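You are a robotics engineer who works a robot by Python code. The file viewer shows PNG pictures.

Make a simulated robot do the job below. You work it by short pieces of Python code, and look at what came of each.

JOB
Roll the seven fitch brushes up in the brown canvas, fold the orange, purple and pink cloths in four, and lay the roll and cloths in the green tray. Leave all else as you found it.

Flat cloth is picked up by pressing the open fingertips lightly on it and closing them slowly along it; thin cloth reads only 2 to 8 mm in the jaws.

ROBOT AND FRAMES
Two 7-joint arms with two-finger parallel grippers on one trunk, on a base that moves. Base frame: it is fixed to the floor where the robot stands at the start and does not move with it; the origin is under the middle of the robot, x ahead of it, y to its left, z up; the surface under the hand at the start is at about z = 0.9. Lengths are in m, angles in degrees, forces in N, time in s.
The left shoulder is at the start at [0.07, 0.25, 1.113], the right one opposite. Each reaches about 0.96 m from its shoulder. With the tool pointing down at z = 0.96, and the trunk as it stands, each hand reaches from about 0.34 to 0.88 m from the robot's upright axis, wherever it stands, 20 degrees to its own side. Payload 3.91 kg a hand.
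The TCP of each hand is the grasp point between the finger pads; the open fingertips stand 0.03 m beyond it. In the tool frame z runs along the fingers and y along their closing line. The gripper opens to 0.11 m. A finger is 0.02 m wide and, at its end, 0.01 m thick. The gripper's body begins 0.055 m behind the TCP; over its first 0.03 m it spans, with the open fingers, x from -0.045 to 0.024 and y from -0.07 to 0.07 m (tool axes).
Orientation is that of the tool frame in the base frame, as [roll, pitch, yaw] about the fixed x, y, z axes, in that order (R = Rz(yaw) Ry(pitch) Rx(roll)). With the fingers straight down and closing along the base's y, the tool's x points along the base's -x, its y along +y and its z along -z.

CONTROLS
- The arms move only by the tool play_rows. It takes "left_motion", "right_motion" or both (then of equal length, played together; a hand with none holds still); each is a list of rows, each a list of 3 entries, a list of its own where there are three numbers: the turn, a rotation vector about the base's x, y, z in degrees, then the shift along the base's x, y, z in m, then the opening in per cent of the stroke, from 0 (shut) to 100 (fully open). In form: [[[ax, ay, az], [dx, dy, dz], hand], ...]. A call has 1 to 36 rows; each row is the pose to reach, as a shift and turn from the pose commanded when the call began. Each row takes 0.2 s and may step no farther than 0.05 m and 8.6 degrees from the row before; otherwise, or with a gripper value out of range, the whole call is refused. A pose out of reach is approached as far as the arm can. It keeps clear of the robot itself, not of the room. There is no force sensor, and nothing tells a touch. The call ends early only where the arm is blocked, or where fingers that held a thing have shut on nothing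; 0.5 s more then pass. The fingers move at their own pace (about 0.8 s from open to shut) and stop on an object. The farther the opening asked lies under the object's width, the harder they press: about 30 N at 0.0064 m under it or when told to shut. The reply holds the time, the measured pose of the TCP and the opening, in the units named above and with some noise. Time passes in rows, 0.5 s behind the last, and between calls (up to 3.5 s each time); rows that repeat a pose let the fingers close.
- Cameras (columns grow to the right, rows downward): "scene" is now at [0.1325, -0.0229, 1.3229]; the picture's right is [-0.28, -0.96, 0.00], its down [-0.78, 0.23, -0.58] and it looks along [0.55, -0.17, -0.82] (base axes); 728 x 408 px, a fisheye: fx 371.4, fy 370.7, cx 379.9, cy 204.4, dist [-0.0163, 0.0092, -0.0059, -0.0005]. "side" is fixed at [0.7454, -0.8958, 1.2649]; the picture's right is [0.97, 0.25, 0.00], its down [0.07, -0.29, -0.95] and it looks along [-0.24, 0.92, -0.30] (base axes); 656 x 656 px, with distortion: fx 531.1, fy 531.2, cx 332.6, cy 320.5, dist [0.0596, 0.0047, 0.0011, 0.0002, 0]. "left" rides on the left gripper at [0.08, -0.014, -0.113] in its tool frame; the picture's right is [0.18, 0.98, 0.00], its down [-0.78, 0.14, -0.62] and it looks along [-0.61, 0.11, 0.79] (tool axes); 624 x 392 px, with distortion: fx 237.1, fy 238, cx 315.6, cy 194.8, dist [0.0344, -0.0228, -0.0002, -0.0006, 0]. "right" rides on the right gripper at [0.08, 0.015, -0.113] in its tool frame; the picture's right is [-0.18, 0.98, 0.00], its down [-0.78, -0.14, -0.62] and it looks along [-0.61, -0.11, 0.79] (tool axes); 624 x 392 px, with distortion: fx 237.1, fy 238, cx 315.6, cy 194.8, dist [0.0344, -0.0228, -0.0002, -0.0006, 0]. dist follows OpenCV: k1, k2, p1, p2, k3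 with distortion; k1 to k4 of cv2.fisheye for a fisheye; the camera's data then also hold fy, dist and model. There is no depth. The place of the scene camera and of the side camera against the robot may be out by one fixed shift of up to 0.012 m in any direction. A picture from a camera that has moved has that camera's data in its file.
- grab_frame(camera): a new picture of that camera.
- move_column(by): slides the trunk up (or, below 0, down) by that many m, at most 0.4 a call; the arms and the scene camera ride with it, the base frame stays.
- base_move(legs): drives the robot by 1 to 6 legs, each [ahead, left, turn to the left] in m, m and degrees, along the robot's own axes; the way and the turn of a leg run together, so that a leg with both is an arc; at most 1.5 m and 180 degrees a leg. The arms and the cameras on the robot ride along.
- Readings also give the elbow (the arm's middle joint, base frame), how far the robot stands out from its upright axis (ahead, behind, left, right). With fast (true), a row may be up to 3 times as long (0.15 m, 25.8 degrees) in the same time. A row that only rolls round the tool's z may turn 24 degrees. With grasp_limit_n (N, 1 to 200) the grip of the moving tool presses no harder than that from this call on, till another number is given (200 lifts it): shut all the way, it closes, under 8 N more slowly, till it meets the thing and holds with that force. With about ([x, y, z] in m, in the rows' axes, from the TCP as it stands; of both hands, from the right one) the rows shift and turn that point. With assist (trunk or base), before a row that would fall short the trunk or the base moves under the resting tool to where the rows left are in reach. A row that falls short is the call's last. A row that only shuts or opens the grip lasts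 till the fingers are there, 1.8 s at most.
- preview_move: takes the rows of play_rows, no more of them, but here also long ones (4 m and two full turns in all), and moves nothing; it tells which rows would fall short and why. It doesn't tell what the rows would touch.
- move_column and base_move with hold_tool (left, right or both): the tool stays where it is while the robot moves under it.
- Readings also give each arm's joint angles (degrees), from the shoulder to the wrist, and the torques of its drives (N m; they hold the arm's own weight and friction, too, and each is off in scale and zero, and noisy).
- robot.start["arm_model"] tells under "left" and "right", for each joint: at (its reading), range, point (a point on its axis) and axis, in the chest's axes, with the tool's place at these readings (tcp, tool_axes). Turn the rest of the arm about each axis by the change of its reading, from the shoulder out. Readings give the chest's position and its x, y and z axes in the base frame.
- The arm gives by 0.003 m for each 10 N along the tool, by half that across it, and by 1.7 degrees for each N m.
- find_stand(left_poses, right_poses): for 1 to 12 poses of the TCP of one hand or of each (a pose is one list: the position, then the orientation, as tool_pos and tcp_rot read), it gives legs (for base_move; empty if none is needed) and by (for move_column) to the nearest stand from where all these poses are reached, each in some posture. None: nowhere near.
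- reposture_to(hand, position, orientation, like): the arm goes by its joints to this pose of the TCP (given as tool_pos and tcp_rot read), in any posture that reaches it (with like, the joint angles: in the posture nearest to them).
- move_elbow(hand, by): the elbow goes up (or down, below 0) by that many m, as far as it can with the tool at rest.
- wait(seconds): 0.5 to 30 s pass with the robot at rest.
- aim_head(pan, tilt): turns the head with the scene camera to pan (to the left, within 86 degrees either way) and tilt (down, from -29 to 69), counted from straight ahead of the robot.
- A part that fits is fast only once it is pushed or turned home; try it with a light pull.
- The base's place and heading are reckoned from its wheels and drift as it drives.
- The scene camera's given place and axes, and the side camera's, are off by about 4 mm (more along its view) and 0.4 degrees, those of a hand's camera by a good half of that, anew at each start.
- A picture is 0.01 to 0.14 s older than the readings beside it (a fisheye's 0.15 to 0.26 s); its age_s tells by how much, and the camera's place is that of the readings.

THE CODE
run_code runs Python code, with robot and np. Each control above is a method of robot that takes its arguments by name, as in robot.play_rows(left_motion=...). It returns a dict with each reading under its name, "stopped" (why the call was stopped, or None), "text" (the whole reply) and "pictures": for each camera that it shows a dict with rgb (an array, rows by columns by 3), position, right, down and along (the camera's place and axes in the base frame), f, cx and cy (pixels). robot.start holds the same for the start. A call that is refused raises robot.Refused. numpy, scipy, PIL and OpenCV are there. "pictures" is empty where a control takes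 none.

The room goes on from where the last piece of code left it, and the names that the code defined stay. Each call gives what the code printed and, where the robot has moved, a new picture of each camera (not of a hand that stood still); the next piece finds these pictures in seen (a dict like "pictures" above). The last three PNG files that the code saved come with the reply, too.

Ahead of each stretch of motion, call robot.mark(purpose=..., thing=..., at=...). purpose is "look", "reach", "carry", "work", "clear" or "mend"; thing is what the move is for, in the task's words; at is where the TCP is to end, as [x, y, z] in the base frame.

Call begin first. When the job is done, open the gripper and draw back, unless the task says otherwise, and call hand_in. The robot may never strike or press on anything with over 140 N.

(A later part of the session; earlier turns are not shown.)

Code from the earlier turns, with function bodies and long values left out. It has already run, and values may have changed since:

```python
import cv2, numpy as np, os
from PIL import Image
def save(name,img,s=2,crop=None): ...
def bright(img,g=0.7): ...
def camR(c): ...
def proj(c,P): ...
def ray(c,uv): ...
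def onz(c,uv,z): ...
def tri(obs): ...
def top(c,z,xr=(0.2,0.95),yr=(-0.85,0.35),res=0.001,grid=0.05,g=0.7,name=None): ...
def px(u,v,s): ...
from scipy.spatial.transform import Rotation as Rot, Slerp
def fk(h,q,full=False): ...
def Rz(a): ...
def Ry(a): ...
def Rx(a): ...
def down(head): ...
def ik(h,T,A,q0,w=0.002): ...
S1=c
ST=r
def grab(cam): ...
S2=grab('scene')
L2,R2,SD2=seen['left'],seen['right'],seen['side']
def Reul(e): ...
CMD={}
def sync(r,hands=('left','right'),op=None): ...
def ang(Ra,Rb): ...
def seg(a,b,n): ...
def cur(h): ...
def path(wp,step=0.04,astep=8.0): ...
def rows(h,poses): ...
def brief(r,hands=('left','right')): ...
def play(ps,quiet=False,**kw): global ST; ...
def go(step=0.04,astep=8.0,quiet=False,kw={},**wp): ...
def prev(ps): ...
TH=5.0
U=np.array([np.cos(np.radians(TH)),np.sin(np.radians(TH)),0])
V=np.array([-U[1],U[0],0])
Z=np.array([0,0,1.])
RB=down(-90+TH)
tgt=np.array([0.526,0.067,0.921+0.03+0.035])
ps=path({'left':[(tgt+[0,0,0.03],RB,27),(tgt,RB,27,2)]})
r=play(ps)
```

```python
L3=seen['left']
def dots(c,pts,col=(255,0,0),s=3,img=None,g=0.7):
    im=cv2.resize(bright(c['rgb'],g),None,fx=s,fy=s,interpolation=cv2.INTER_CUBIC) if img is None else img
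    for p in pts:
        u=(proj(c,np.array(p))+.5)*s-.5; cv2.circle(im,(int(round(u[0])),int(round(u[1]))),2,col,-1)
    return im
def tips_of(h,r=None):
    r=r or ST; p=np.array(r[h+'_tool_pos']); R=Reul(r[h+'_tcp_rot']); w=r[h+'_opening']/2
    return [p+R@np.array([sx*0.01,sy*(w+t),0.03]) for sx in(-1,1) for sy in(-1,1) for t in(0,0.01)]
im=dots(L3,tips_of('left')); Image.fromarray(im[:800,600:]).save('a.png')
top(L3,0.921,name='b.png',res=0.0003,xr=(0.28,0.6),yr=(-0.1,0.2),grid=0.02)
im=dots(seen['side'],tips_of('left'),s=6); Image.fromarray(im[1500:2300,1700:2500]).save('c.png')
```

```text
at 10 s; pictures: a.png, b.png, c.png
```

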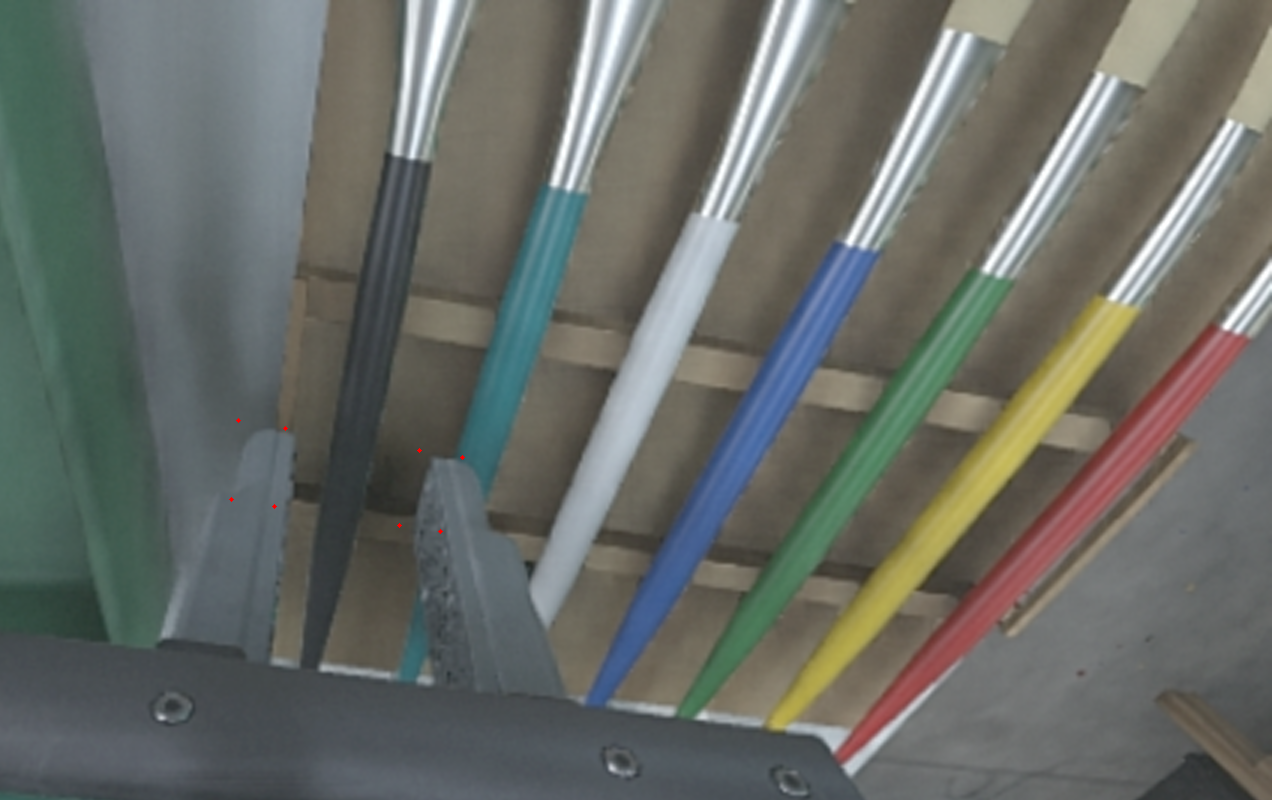

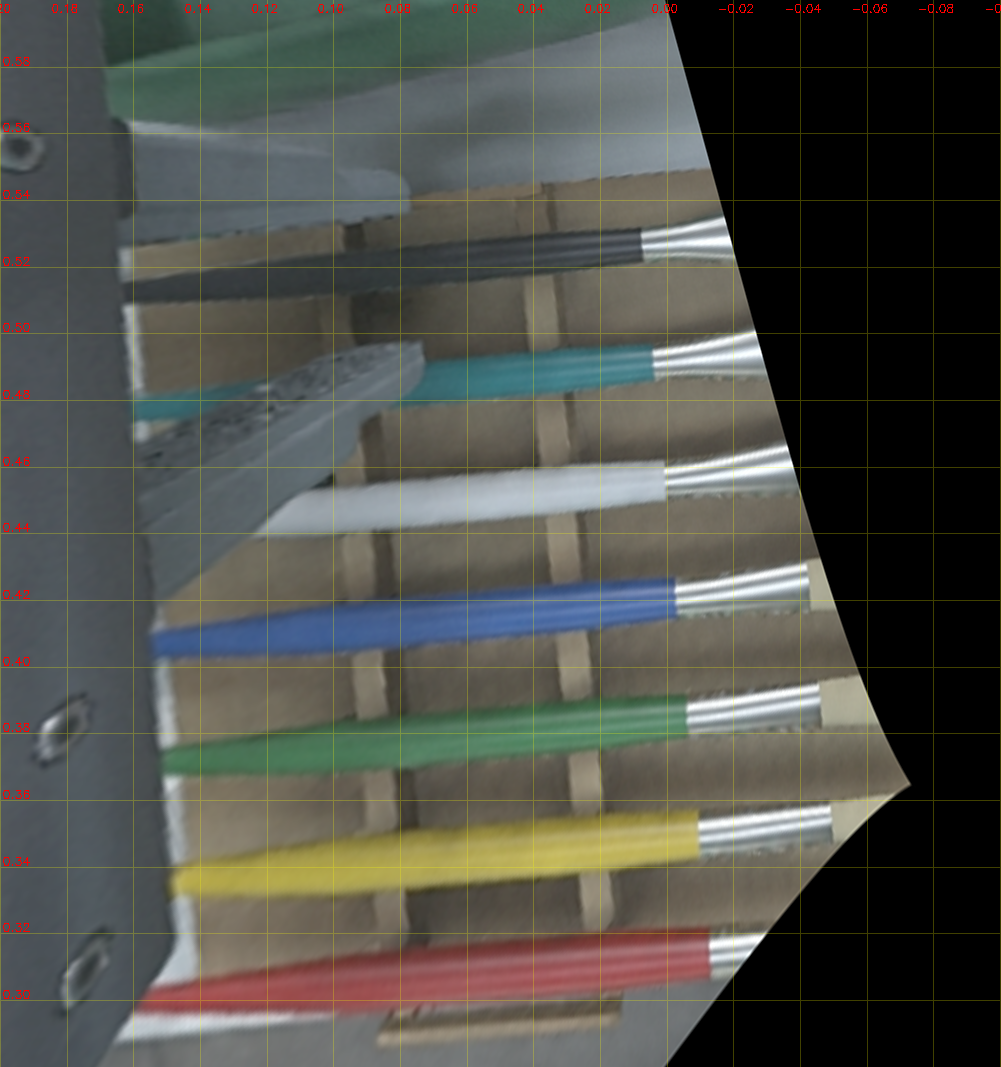

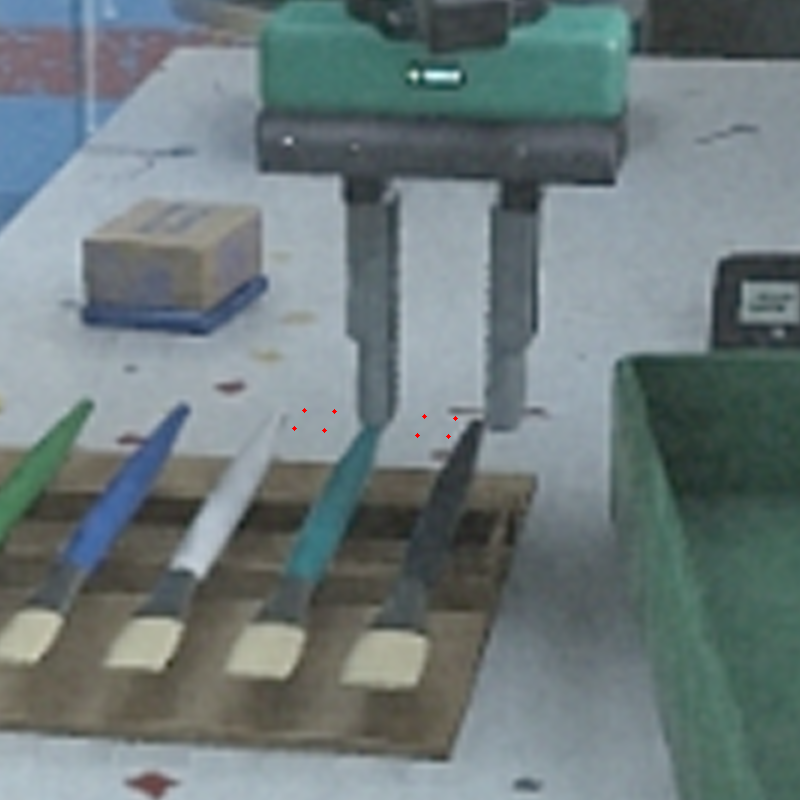

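```python
ZT=0.898
B0=np.array([0.5245,0.066,0.919])   # black, between rails
CC=np.array([0.470,-0.286,ZT])
VB=0.008   # grasp point between rails lies this far left of the brush's middle
def bez(P,n):
    P=np.array(P,float); t=np.linspace(0,1,200)[:,None]; Q=[np.tile(p,(200,1)) for p in P]
    while len(Q)>1: Q=[(1-t)*Q[i]+t*Q[i+1] for i in range(len(Q)-1)]
    Q=Q[0]; d=np.r_[0,np.cumsum(np.linalg.norm(np.diff(Q,axis=0),axis=1))]
    s=np.arange(1,n+1)/n; s=0.5*s+0.5*(1-np.cos(np.pi*s))/2
    return [np.array([np.interp(x*d[-1],d,Q[:,k]) for k in range(3)]) for x in s],d[-1]
def hop(a,b,h,h2=None,step=0.036):
    h2=h if h2 is None else h2
    P=[a,a+Z*h,a+Z*h,b+Z*h2,b+Z*h2,b]
    _,L=bez(P,5); return bez(P,int(np.ceil(L/step)))[0]
g=B0-0.051*V+Z*0.025
robot.mark(purpose="reach",thing="black fitch brush",at=g.tolist())
go(left=[(g+Z*0.022,RB,27,2),(g,RB,27,2),(g,RB,3,2)])
pl=CC+0.055*U+(VB-0.051)*V+Z*(0.002+0.00625+0.025+0.008)
robot.mark(purpose="carry",thing="black fitch brush",at=pl.tolist())
r=play({'left':[(p,RB,3) for p in hop(g,pl,0.05)]})
```

```text
left [0.528  0.0147 0.9446] [-180.0, 0.3, -84.9] open 0.0114 err [-0.0009 -0.0005  0.0006] aerr 0.3 q [98.3, 53.5, -97.7, 100.1, -85.7, 88.2, -44.0] tq [21.46, -1.02, 8.19, 0.24, -0.01, 0.11, -0.09]
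left [ 0.528  -0.3235  0.9402] [179.9, 0.1, -84.9] open 0.0114 err [-0.0005  0.0005  0.001 ] aerr 0.2 q [98.1, 13.8, -97.4, 91.9, -82.4, 84.4, -13.1] tq [25.56, 0.94, 8.59, -0.6, 0.05, 0.12, -0.02]
at 15 s; pictures: scene, left, side
```

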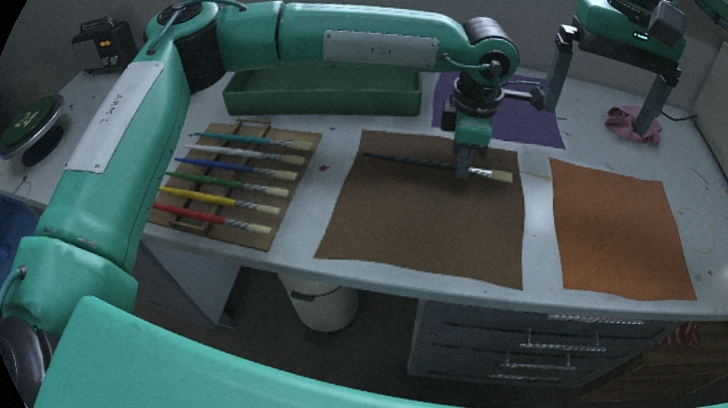

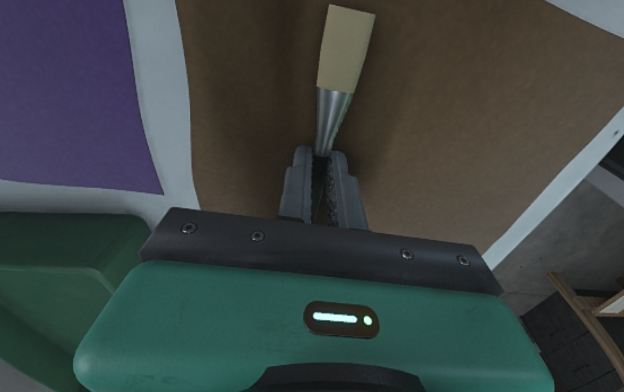

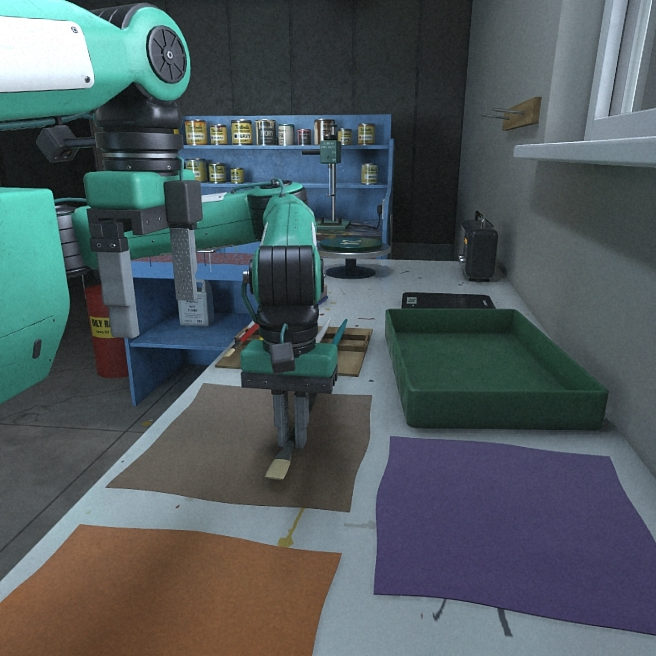

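```python
Sx=seen['scene']; Dx=seen['side']
save('a.png',bright(Sx['rgb'],0.6),6,(330,110,560,220)); save('b.png',bright(Dx['rgb']),6,(200,370,380,530))
top(seen['left'],0.9,name='c.png',res=0.0004,xr=(0.3,0.7),yr=(-0.5,-0.1),grid=0.02)
```

```text
at 15 s; pictures: a.png, b.png, c.png
```

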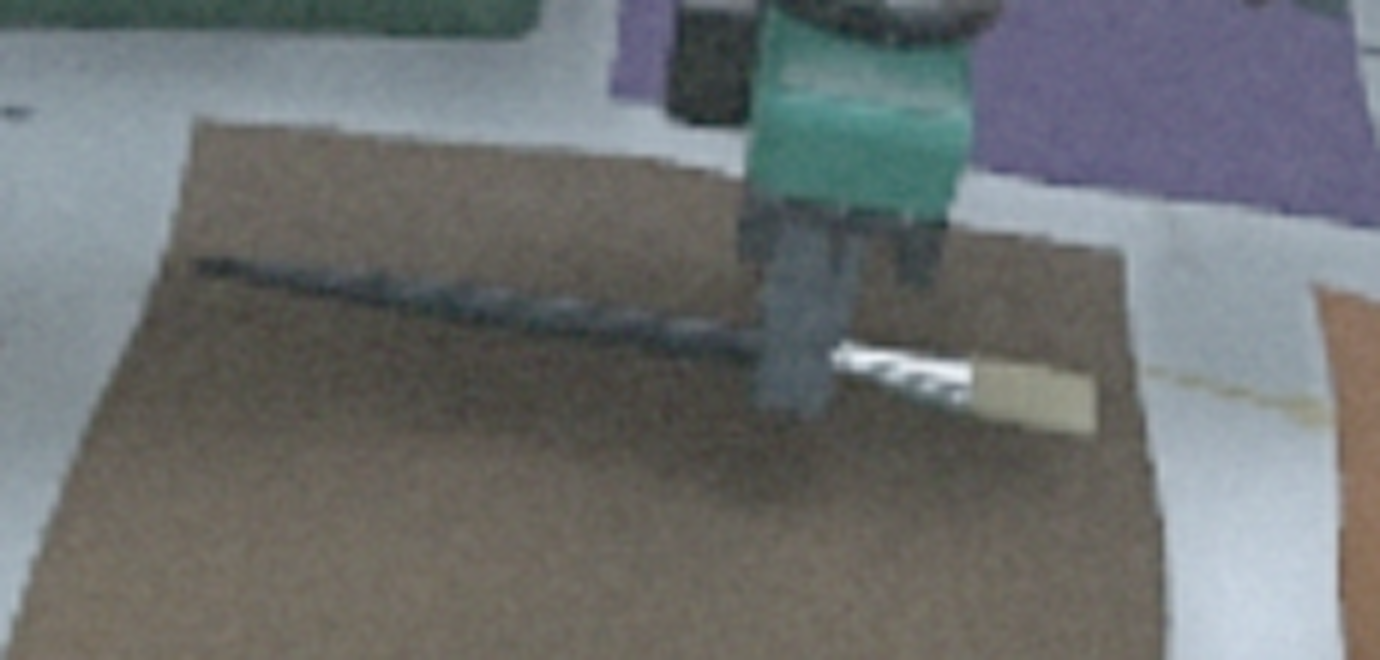

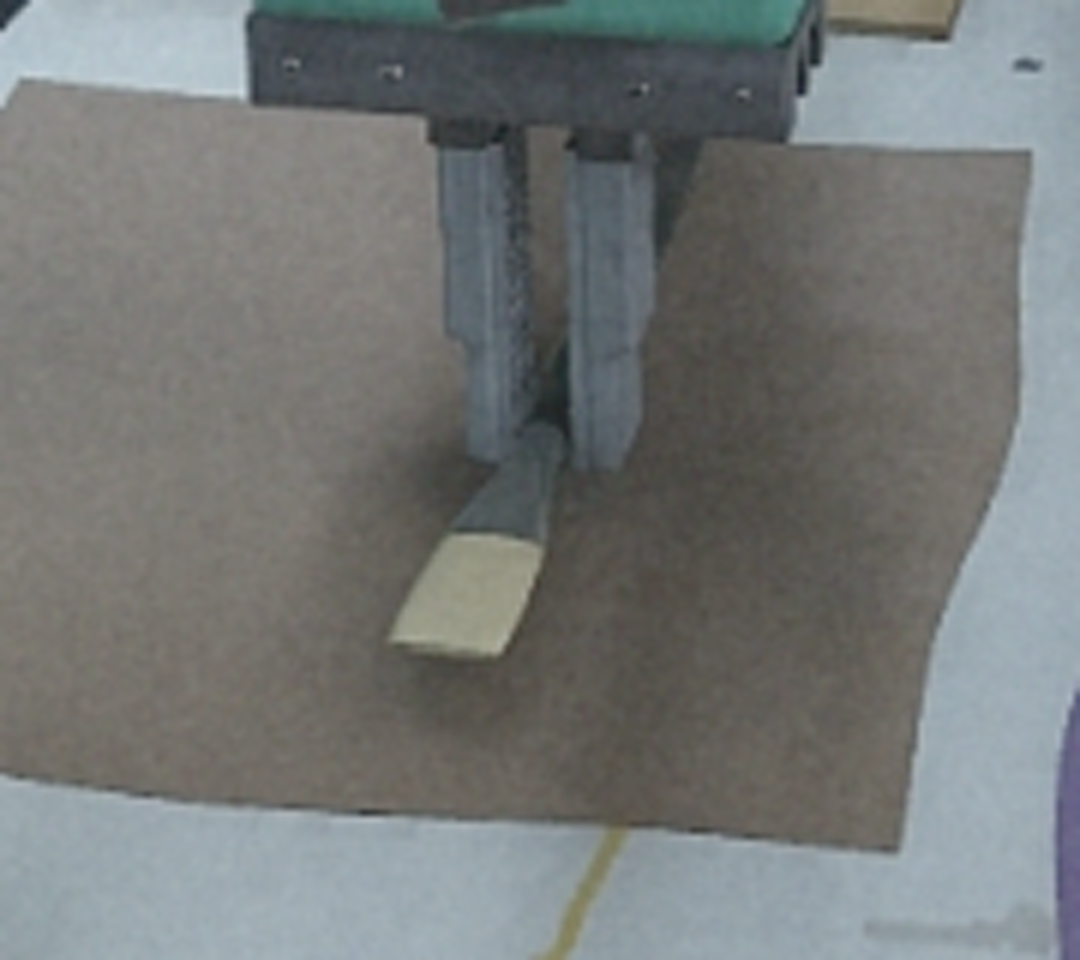

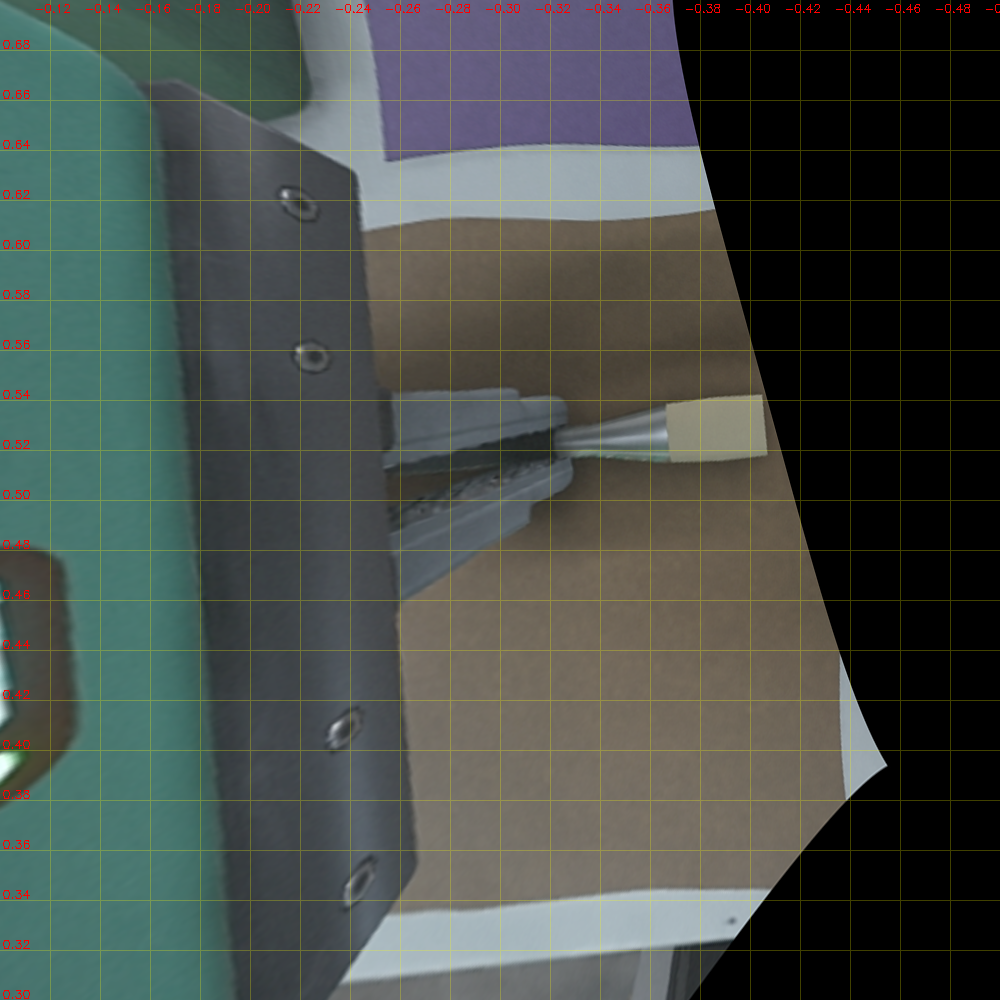

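```python
def place(pl,name,o=16):
    go(left=[(pl,RB,3,1),(pl,RB,o,2)],quiet=False)
def fetch(i,name,dv=0.0):
    g=B0-0.036*i*U+dv*V+Z*0.025
    robot.mark(purpose="reach",thing=name+" fitch brush",at=g.tolist())
    a=cur('left'); pts=hop(a[0],g,0.06,0.07); n=len(pts)
    ps=[(p,RB,a[2] if k<1 else 25) for k,p in enumerate(pts)]+[(g,RB,25),(g,RB,3),(g,RB,3)]
    r=play({'left':ps}); return g,r
def carry(g,name,u,zc,dv=0.0,o=16):
    pl=CC+u*U+(VB+dv)*V; pl[2]=zc+0.025
    robot.mark(purpose="carry",thing=name+" fitch brush",at=pl.tolist())
    ps=[(p,RB,3) for p in hop(g,pl,0.05,0.05)]+[(pl,RB,3)]
    r=play({'left':ps},quiet=True)
    assert r['left_opening']>0.008
    r=play({'left':[(pl,RB,o),(pl,RB,o)]}); return r
ZT=0.8965; ZC=ZT+0.002
pl=CMD['left']['p']-Z*0.0095
robot.mark(purpose="carry",thing="black fitch brush",at=pl.tolist())
place(pl,'black')
g,r=fetch(1,'teal')
assert 0.008<r['left_opening']<0.015
r=carry(g,'teal',0.055-0.0135,ZC+0.0125+0.0055)
```

```text
left [ 0.5279 -0.3244  0.931 ] [179.8, 0.2, -84.9] open 0.0178 err [-0.0006 -0.0004  0.0012] aerr 0.3 q [97.4, 13.6, -97.8, 91.7, -83.0, 83.9, -13.0] tq [25.32, 0.41, 8.61, -0.3, -0.03, 0.03, -0.05]
left [0.4873 0.0624 0.9448] [179.9, 0.2, -85.0] open 0.012 err [-0.0013 -0.0005  0.0008] aerr 0.2 q [99.4, 62.2, -98.4, 105.4, -86.1, 88.9, -47.5] tq [18.56, -1.85, 8.18, 0.09, 0.15, -0.06, -0.03]
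left [ 0.5095 -0.2746  0.9425] [179.8, 0.1, -85.0] open 0.0179 err [-0.0011 -0.0002  0.001 ] aerr 0.2 q [98.7, 21.3, -97.5, 99.3, -82.7, 84.5, -13.1] tq [24.9, 1.16, 8.28, -0.38, 0.03, -0.01, 0.04]
at 25 s; pictures: scene, left, side
```

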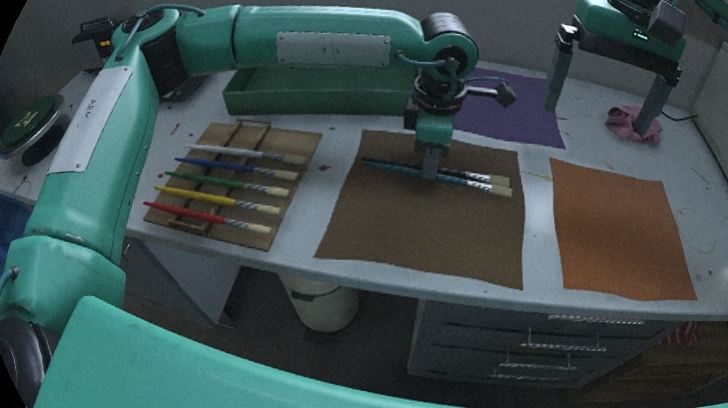

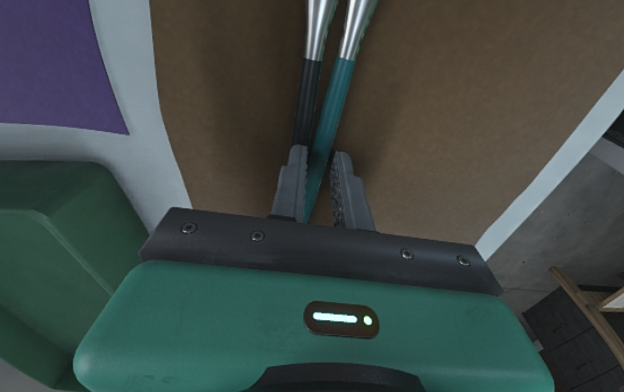

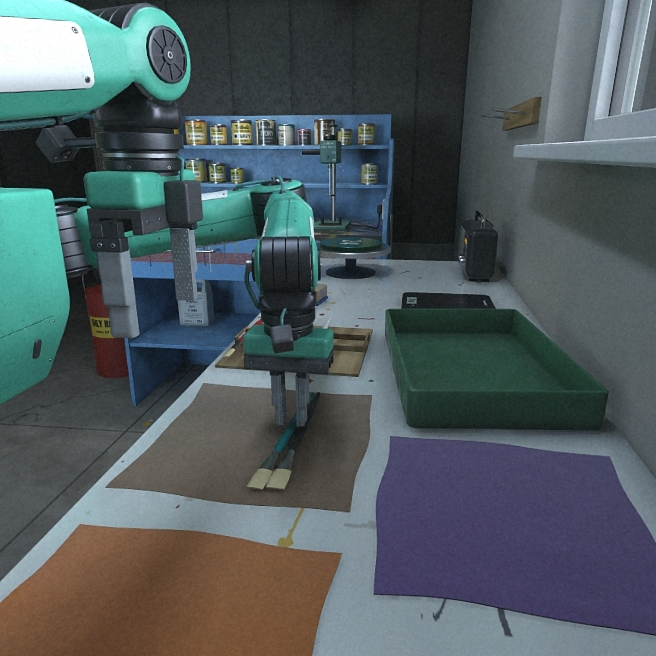

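```python
top(seen['scene'],0.905,name='a.png',res=0.0004,xr=(0.3,0.7),yr=(-0.5,-0.1),grid=0.02,g=0.55); save('b.png',bright(seen['side']['rgb']),6,(200,370,380,530))
top(seen['left'],0.905,name='c.png',res=0.0004,xr=(0.4,0.65),yr=(-0.4,-0.15),grid=0.02,g=0.55)
```

```text
at 25 s; pictures: a.png, b.png, c.png
```

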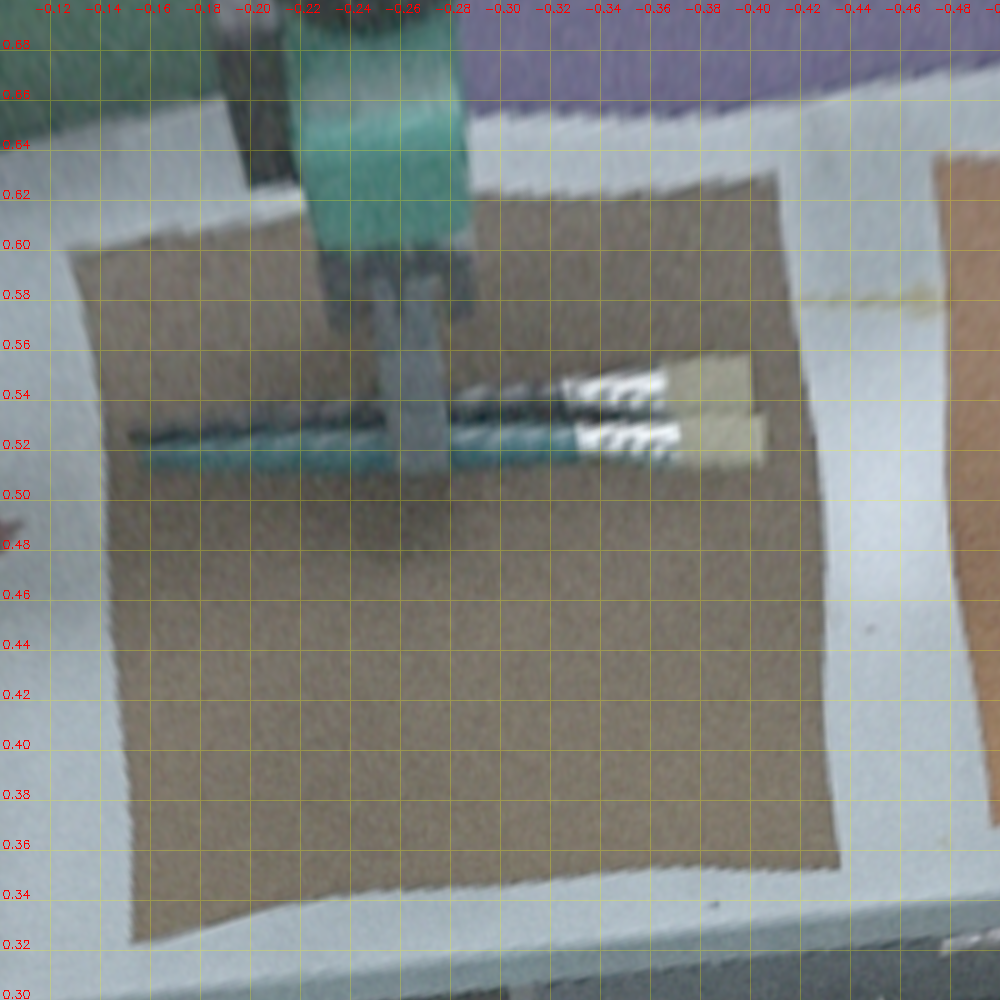

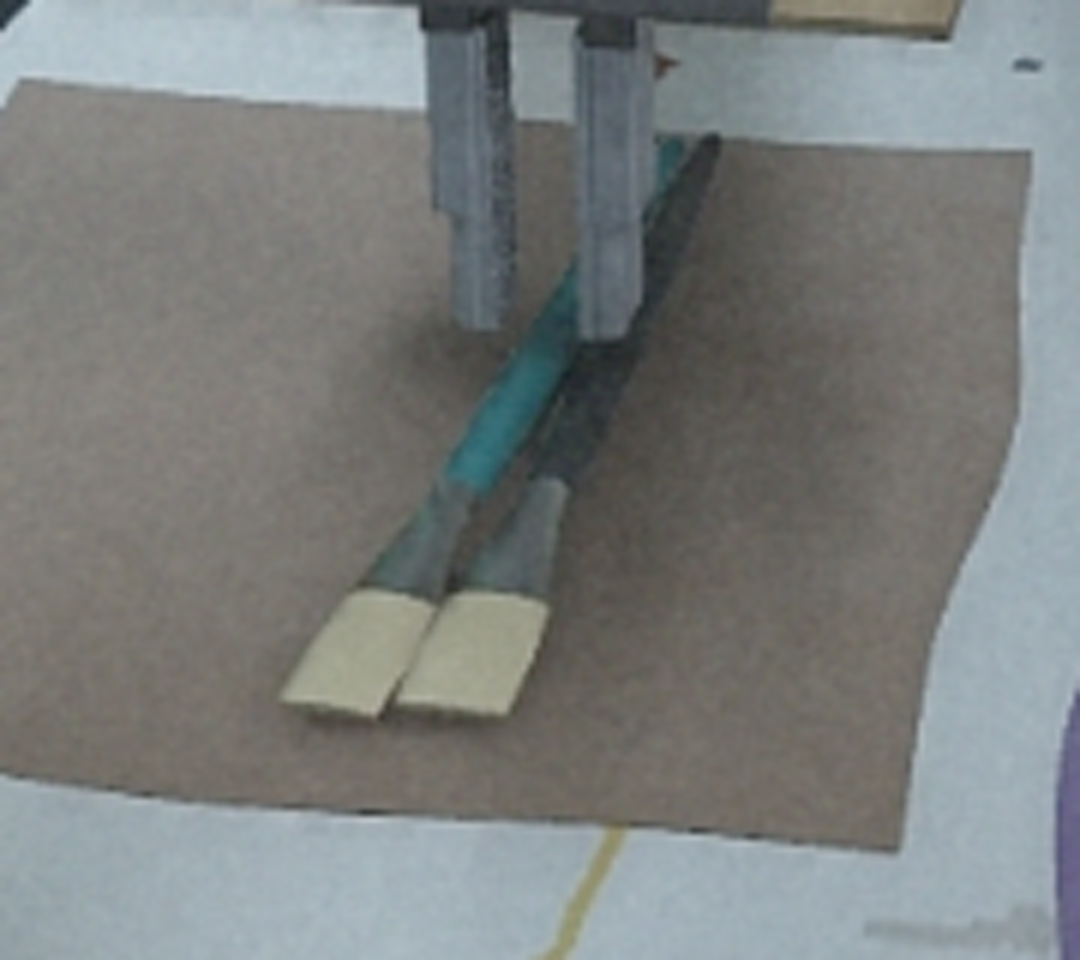

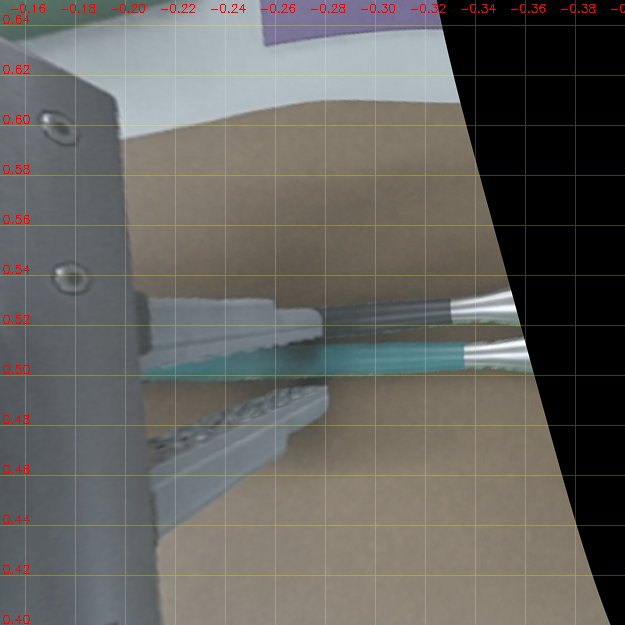

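```python
def carry(g,name,u,zc,dv=0.0,o=16,yaw=0.0):
    R1=Rz(yaw)@RB
    pl=CC+u*U+(VB+dv)*V; pl[2]=zc+0.025
    robot.mark(purpose="carry",thing=name+" fitch brush",at=pl.tolist())
    pts=hop(g,pl,0.05,0.05); n=len(pts)
    ps=[(p,Rz(yaw*min(1,(k+1)/(n-3)))@RB,3) for k,p in enumerate(pts)]+[(pl,R1,3)]
    r=play({'left':ps},quiet=True)
    assert r['left_opening']>0.008
    r=play({'left':[(pl,R1,o),(pl,R1,o)]}); return r
def fetch(i,name,dv=0.0):
    g=B0-0.036*i*U+dv*V+Z*0.025
    robot.mark(purpose="reach",thing=name+" fitch brush",at=g.tolist())
    a=cur('left'); pts=hop(a[0],g,0.06,0.07); n=len(pts)
    rv=Rot.from_matrix(RB@a[1].T).as_rotvec()
    ps=[(p,Rot.from_rotvec(rv*np.clip((k-1)/(n-5),0,1)).as_matrix()@a[1],a[2] if k<2 else 25) for k,p in enumerate(pts)]+[(g,RB,25),(g,RB,3),(g,RB,3)]
    r=play({'left':ps}); assert 0.008<r['left_opening']<0.015
    return g,r
g,r=fetch(2,'white')
r=carry(g,'white',0.0155,ZC+0.00625+0.001,o=14.5,yaw=-3)
g,r=fetch(3,'blue')
r=carry(g,'blue',0.0485,ZC+0.0125+0.0065,yaw=-1.5)
def views(z=0.905,xr=(0.3,0.7),yr=(-0.5,-0.1),crop=(200,370,380,530)):
    global Sx,Dx
    Sx=grab('scene'); Dx=grab('side')
    top(Sx,z,name='a.png',res=0.0004,xr=xr,yr=yr,grid=0.02,g=0.55); save('b.png',bright(Dx['rgb']),6,crop)
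views()
```

```text
left [0.4514 0.0593 0.945 ] [179.8, 0.0, -84.9] open 0.012 err [-0.0014 -0.0004  0.001 ] aerr 0.2 q [99.4, 66.2, -97.6, 112.0, -86.2, 89.6, -44.8] tq [17.74, -2.51, 8.16, 0.63, 0.02, 0.11, 0.0]
left [ 0.4841 -0.2764  0.9324] [179.7, 0.2, -87.8] open 0.0159 err [-0.0006  0.0003  0.0017] aerr 0.4 q [97.6, 22.1, -97.4, 103.9, -84.2, 84.1, -12.2] tq [23.75, 1.25, 7.65, -0.25, -0.15, 0.01, -0.01]
left [0.4162 0.0569 0.945 ] [179.9, 0.1, -85.2] open 0.012 err [-0.0007  0.0003  0.001 ] aerr 0.2 q [100.1, 70.2, -98.0, 118.2, -86.3, 89.8, -42.7] tq [15.2, -2.78, 7.89, 0.66, 0.05, 0.01, 0.04]
left [ 0.5171 -0.2735  0.9435] [179.9, 0.1, -86.7] open 0.018 err [-0.0005  0.0003  0.001 ] aerr 0.2 q [98.4, 21.1, -96.9, 97.9, -82.9, 85.2, -15.9] tq [25.55, 0.9, 8.47, -0.65, -0.06, 0.01, 0.0]
at 42 s; pictures: scene, left, side, a.png, b.png
```

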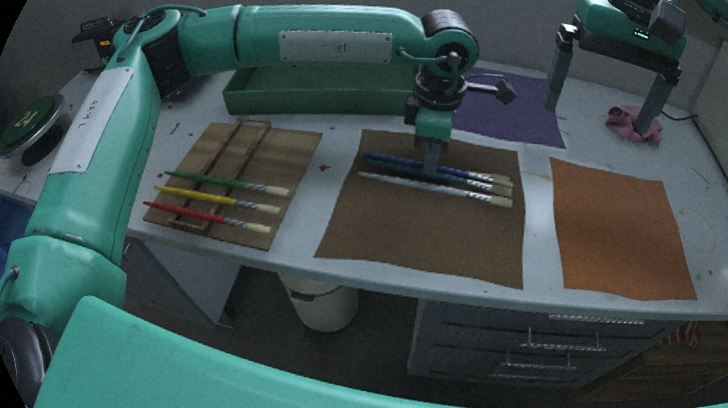

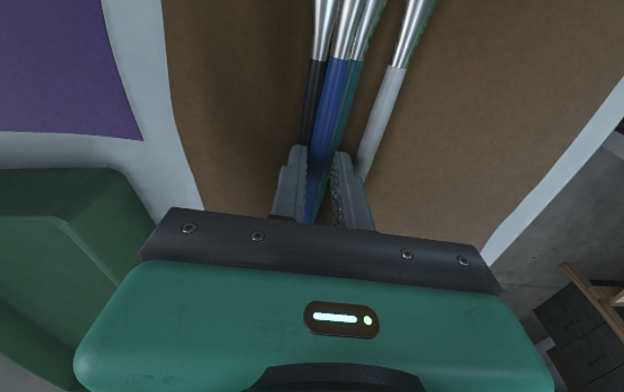

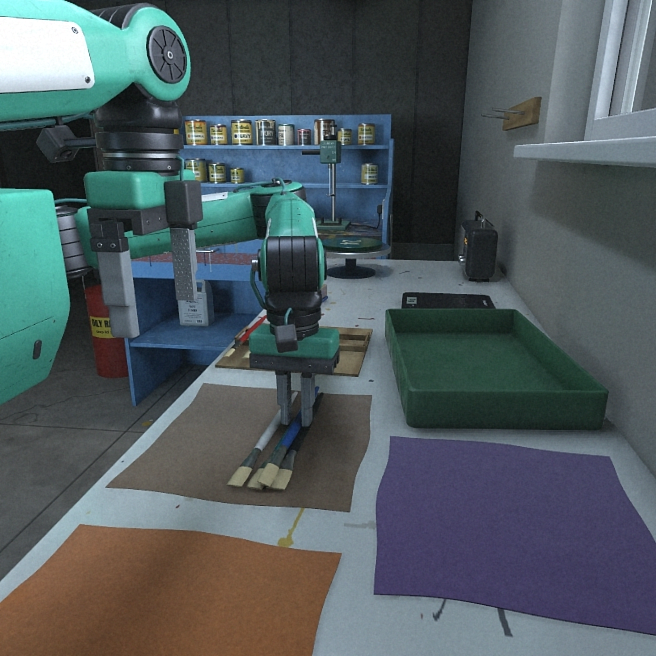

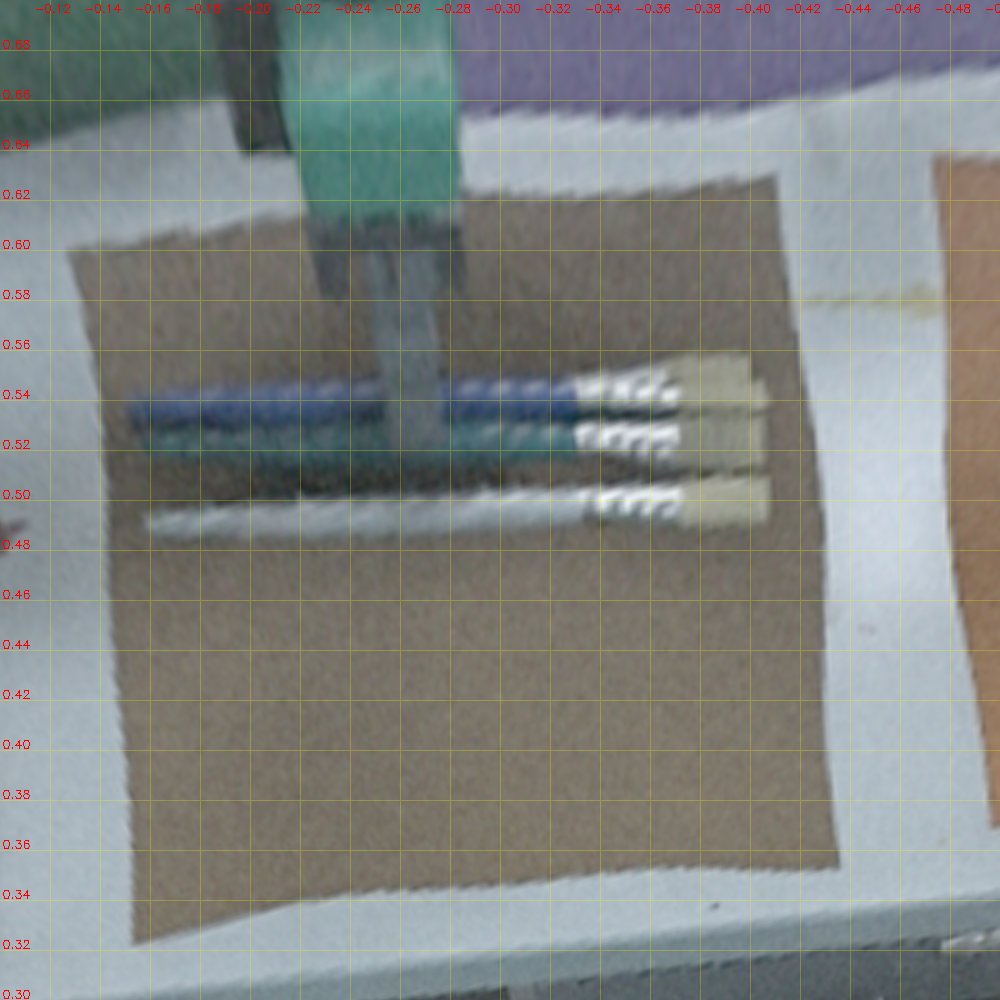

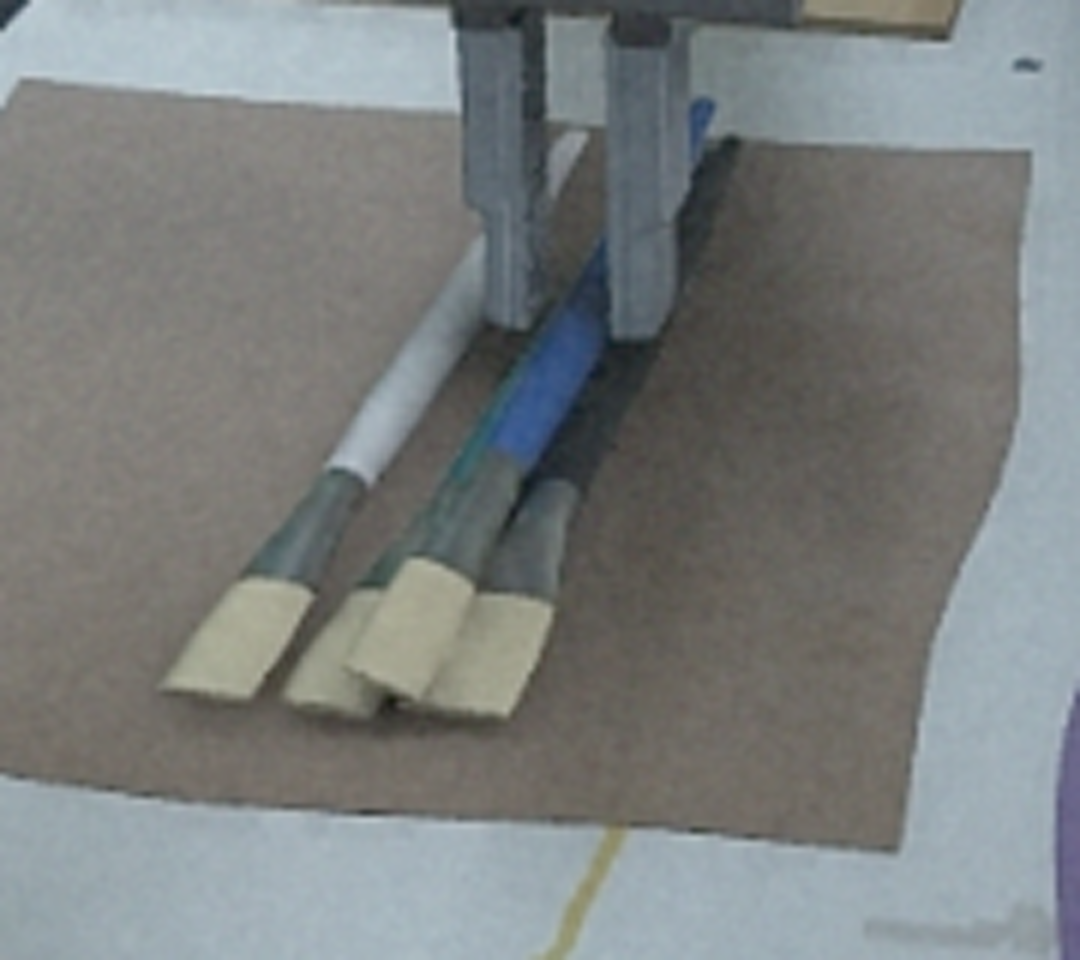

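```python
g,r=fetch(4,'green')
r=carry(g,'green',0.0275,ZC+0.0245,o=14.5,yaw=-3)
g,r=fetch(5,'yellow')
r=carry(g,'yellow',0.022,ZC+0.0215,o=14.5,yaw=-3)
views()
```

```text
left [0.3802 0.0531 0.9448] [-179.9, 0.1, -85.3] open 0.012 err [-0.0008 -0.0003  0.0008] aerr 0.3 q [99.3, 74.3, -96.4, 124.5, -86.8, 90.5, -40.5] tq [13.7, -2.42, 7.14, 0.46, -0.05, 0.01, -0.04]
left [ 0.4958 -0.2765  0.9494] [179.9, 0.0, -87.9] open 0.0159 err [-0.0009 -0.0009  0.0014] aerr 0.1 q [98.9, 21.8, -96.4, 101.8, -82.7, 85.3, -14.0] tq [24.41, 0.21, 8.11, -0.25, -0.03, 0.04, -0.05]
left [0.3442 0.05   0.9449] [179.8, 0.2, -85.0] open 0.012 err [-0.001  -0.0003  0.0009] aerr 0.3 q [101.4, 78.2, -98.0, 130.2, -86.3, 91.0, -38.4] tq [11.67, -3.17, 7.02, 0.3, -0.01, -0.06, 0.01]
left [ 0.4899 -0.2764  0.9464] [179.8, 0.1, -88.0] open 0.0159 err [-0.0013 -0.0003  0.0014] aerr 0.2 q [98.4, 22.1, -96.1, 102.9, -83.2, 85.5, -13.2] tq [25.22, 1.02, 8.24, -0.12, -0.04, 0.04, -0.06]
at 58 s; pictures: scene, left, side, a.png, b.png
```

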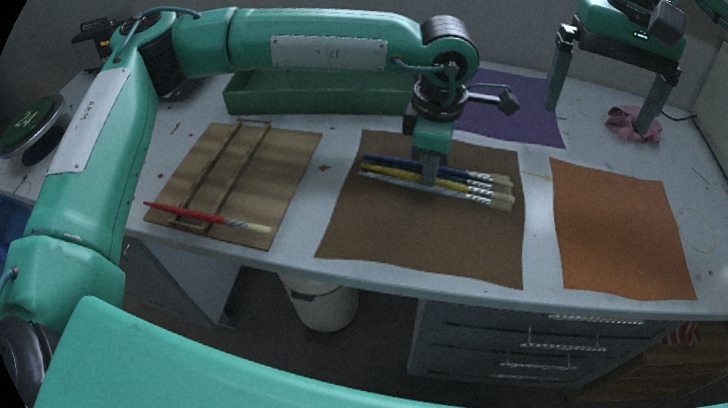

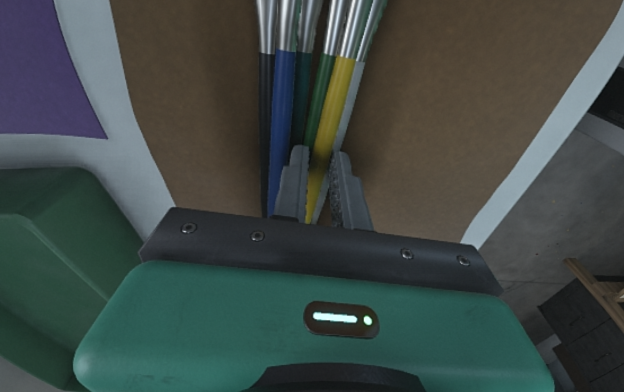

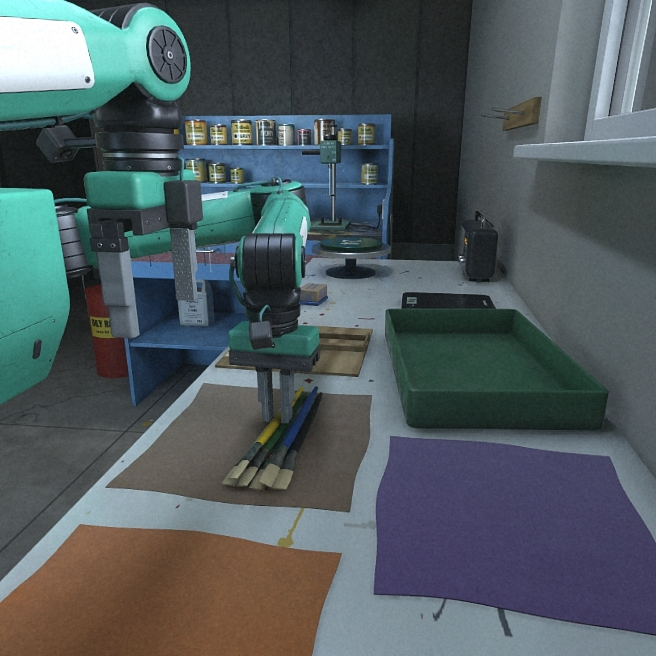

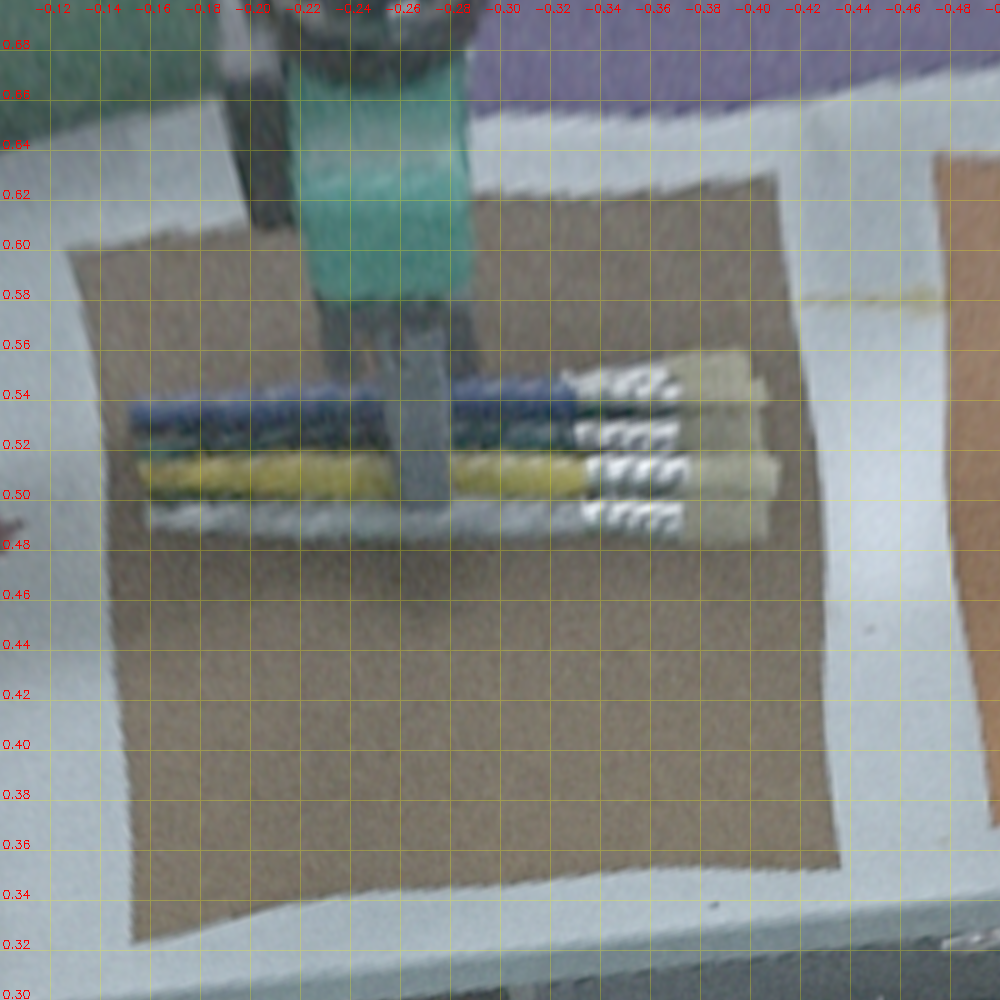

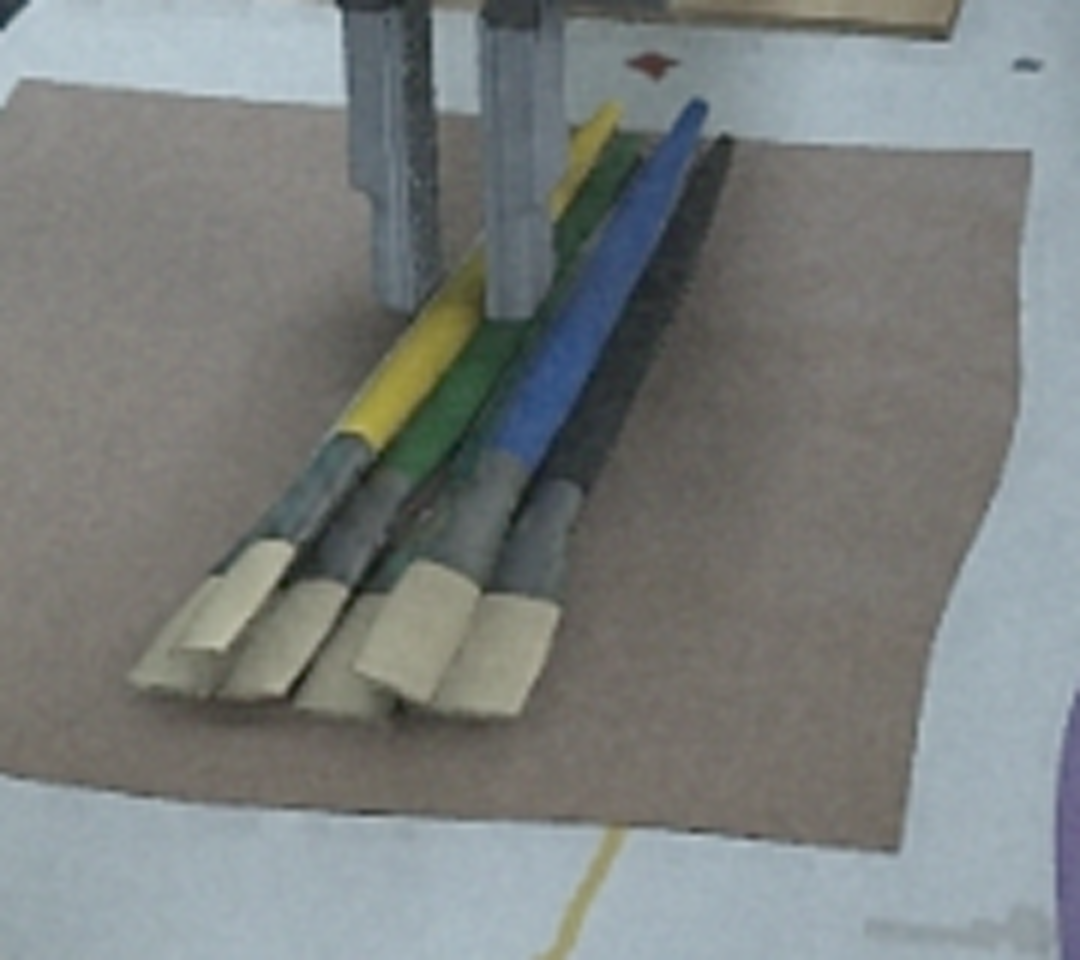

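```python
g,r=fetch(6,'red',dv=-0.051)
r=carry(g,'red',0.033,ZC+0.030,dv=-0.048,o=14.5,yaw=-3)
views()
```

```text
left [ 0.3129 -0.0037  0.9445] [180.0, -0.1, -85.2] open 0.0116 err [-0.0009 -0.0001  0.0005] aerr 0.2 q [99.7, 74.7, -95.9, 138.2, -85.8, 90.3, -27.2] tq [11.83, -2.82, 6.38, -0.17, 0.0, 0.03, 0.0]
left [ 0.5051 -0.3232  0.9547] [179.8, 0.1, -88.1] open 0.0155 err [-0.0013 -0.0002  0.0012] aerr 0.2 q [98.8, 15.1, -95.5, 96.1, -81.9, 86.1, -13.0] tq [25.56, 0.64, 8.29, -0.32, -0.06, 0.04, -0.01]
at 67 s; pictures: scene, left, side, a.png, b.png
```

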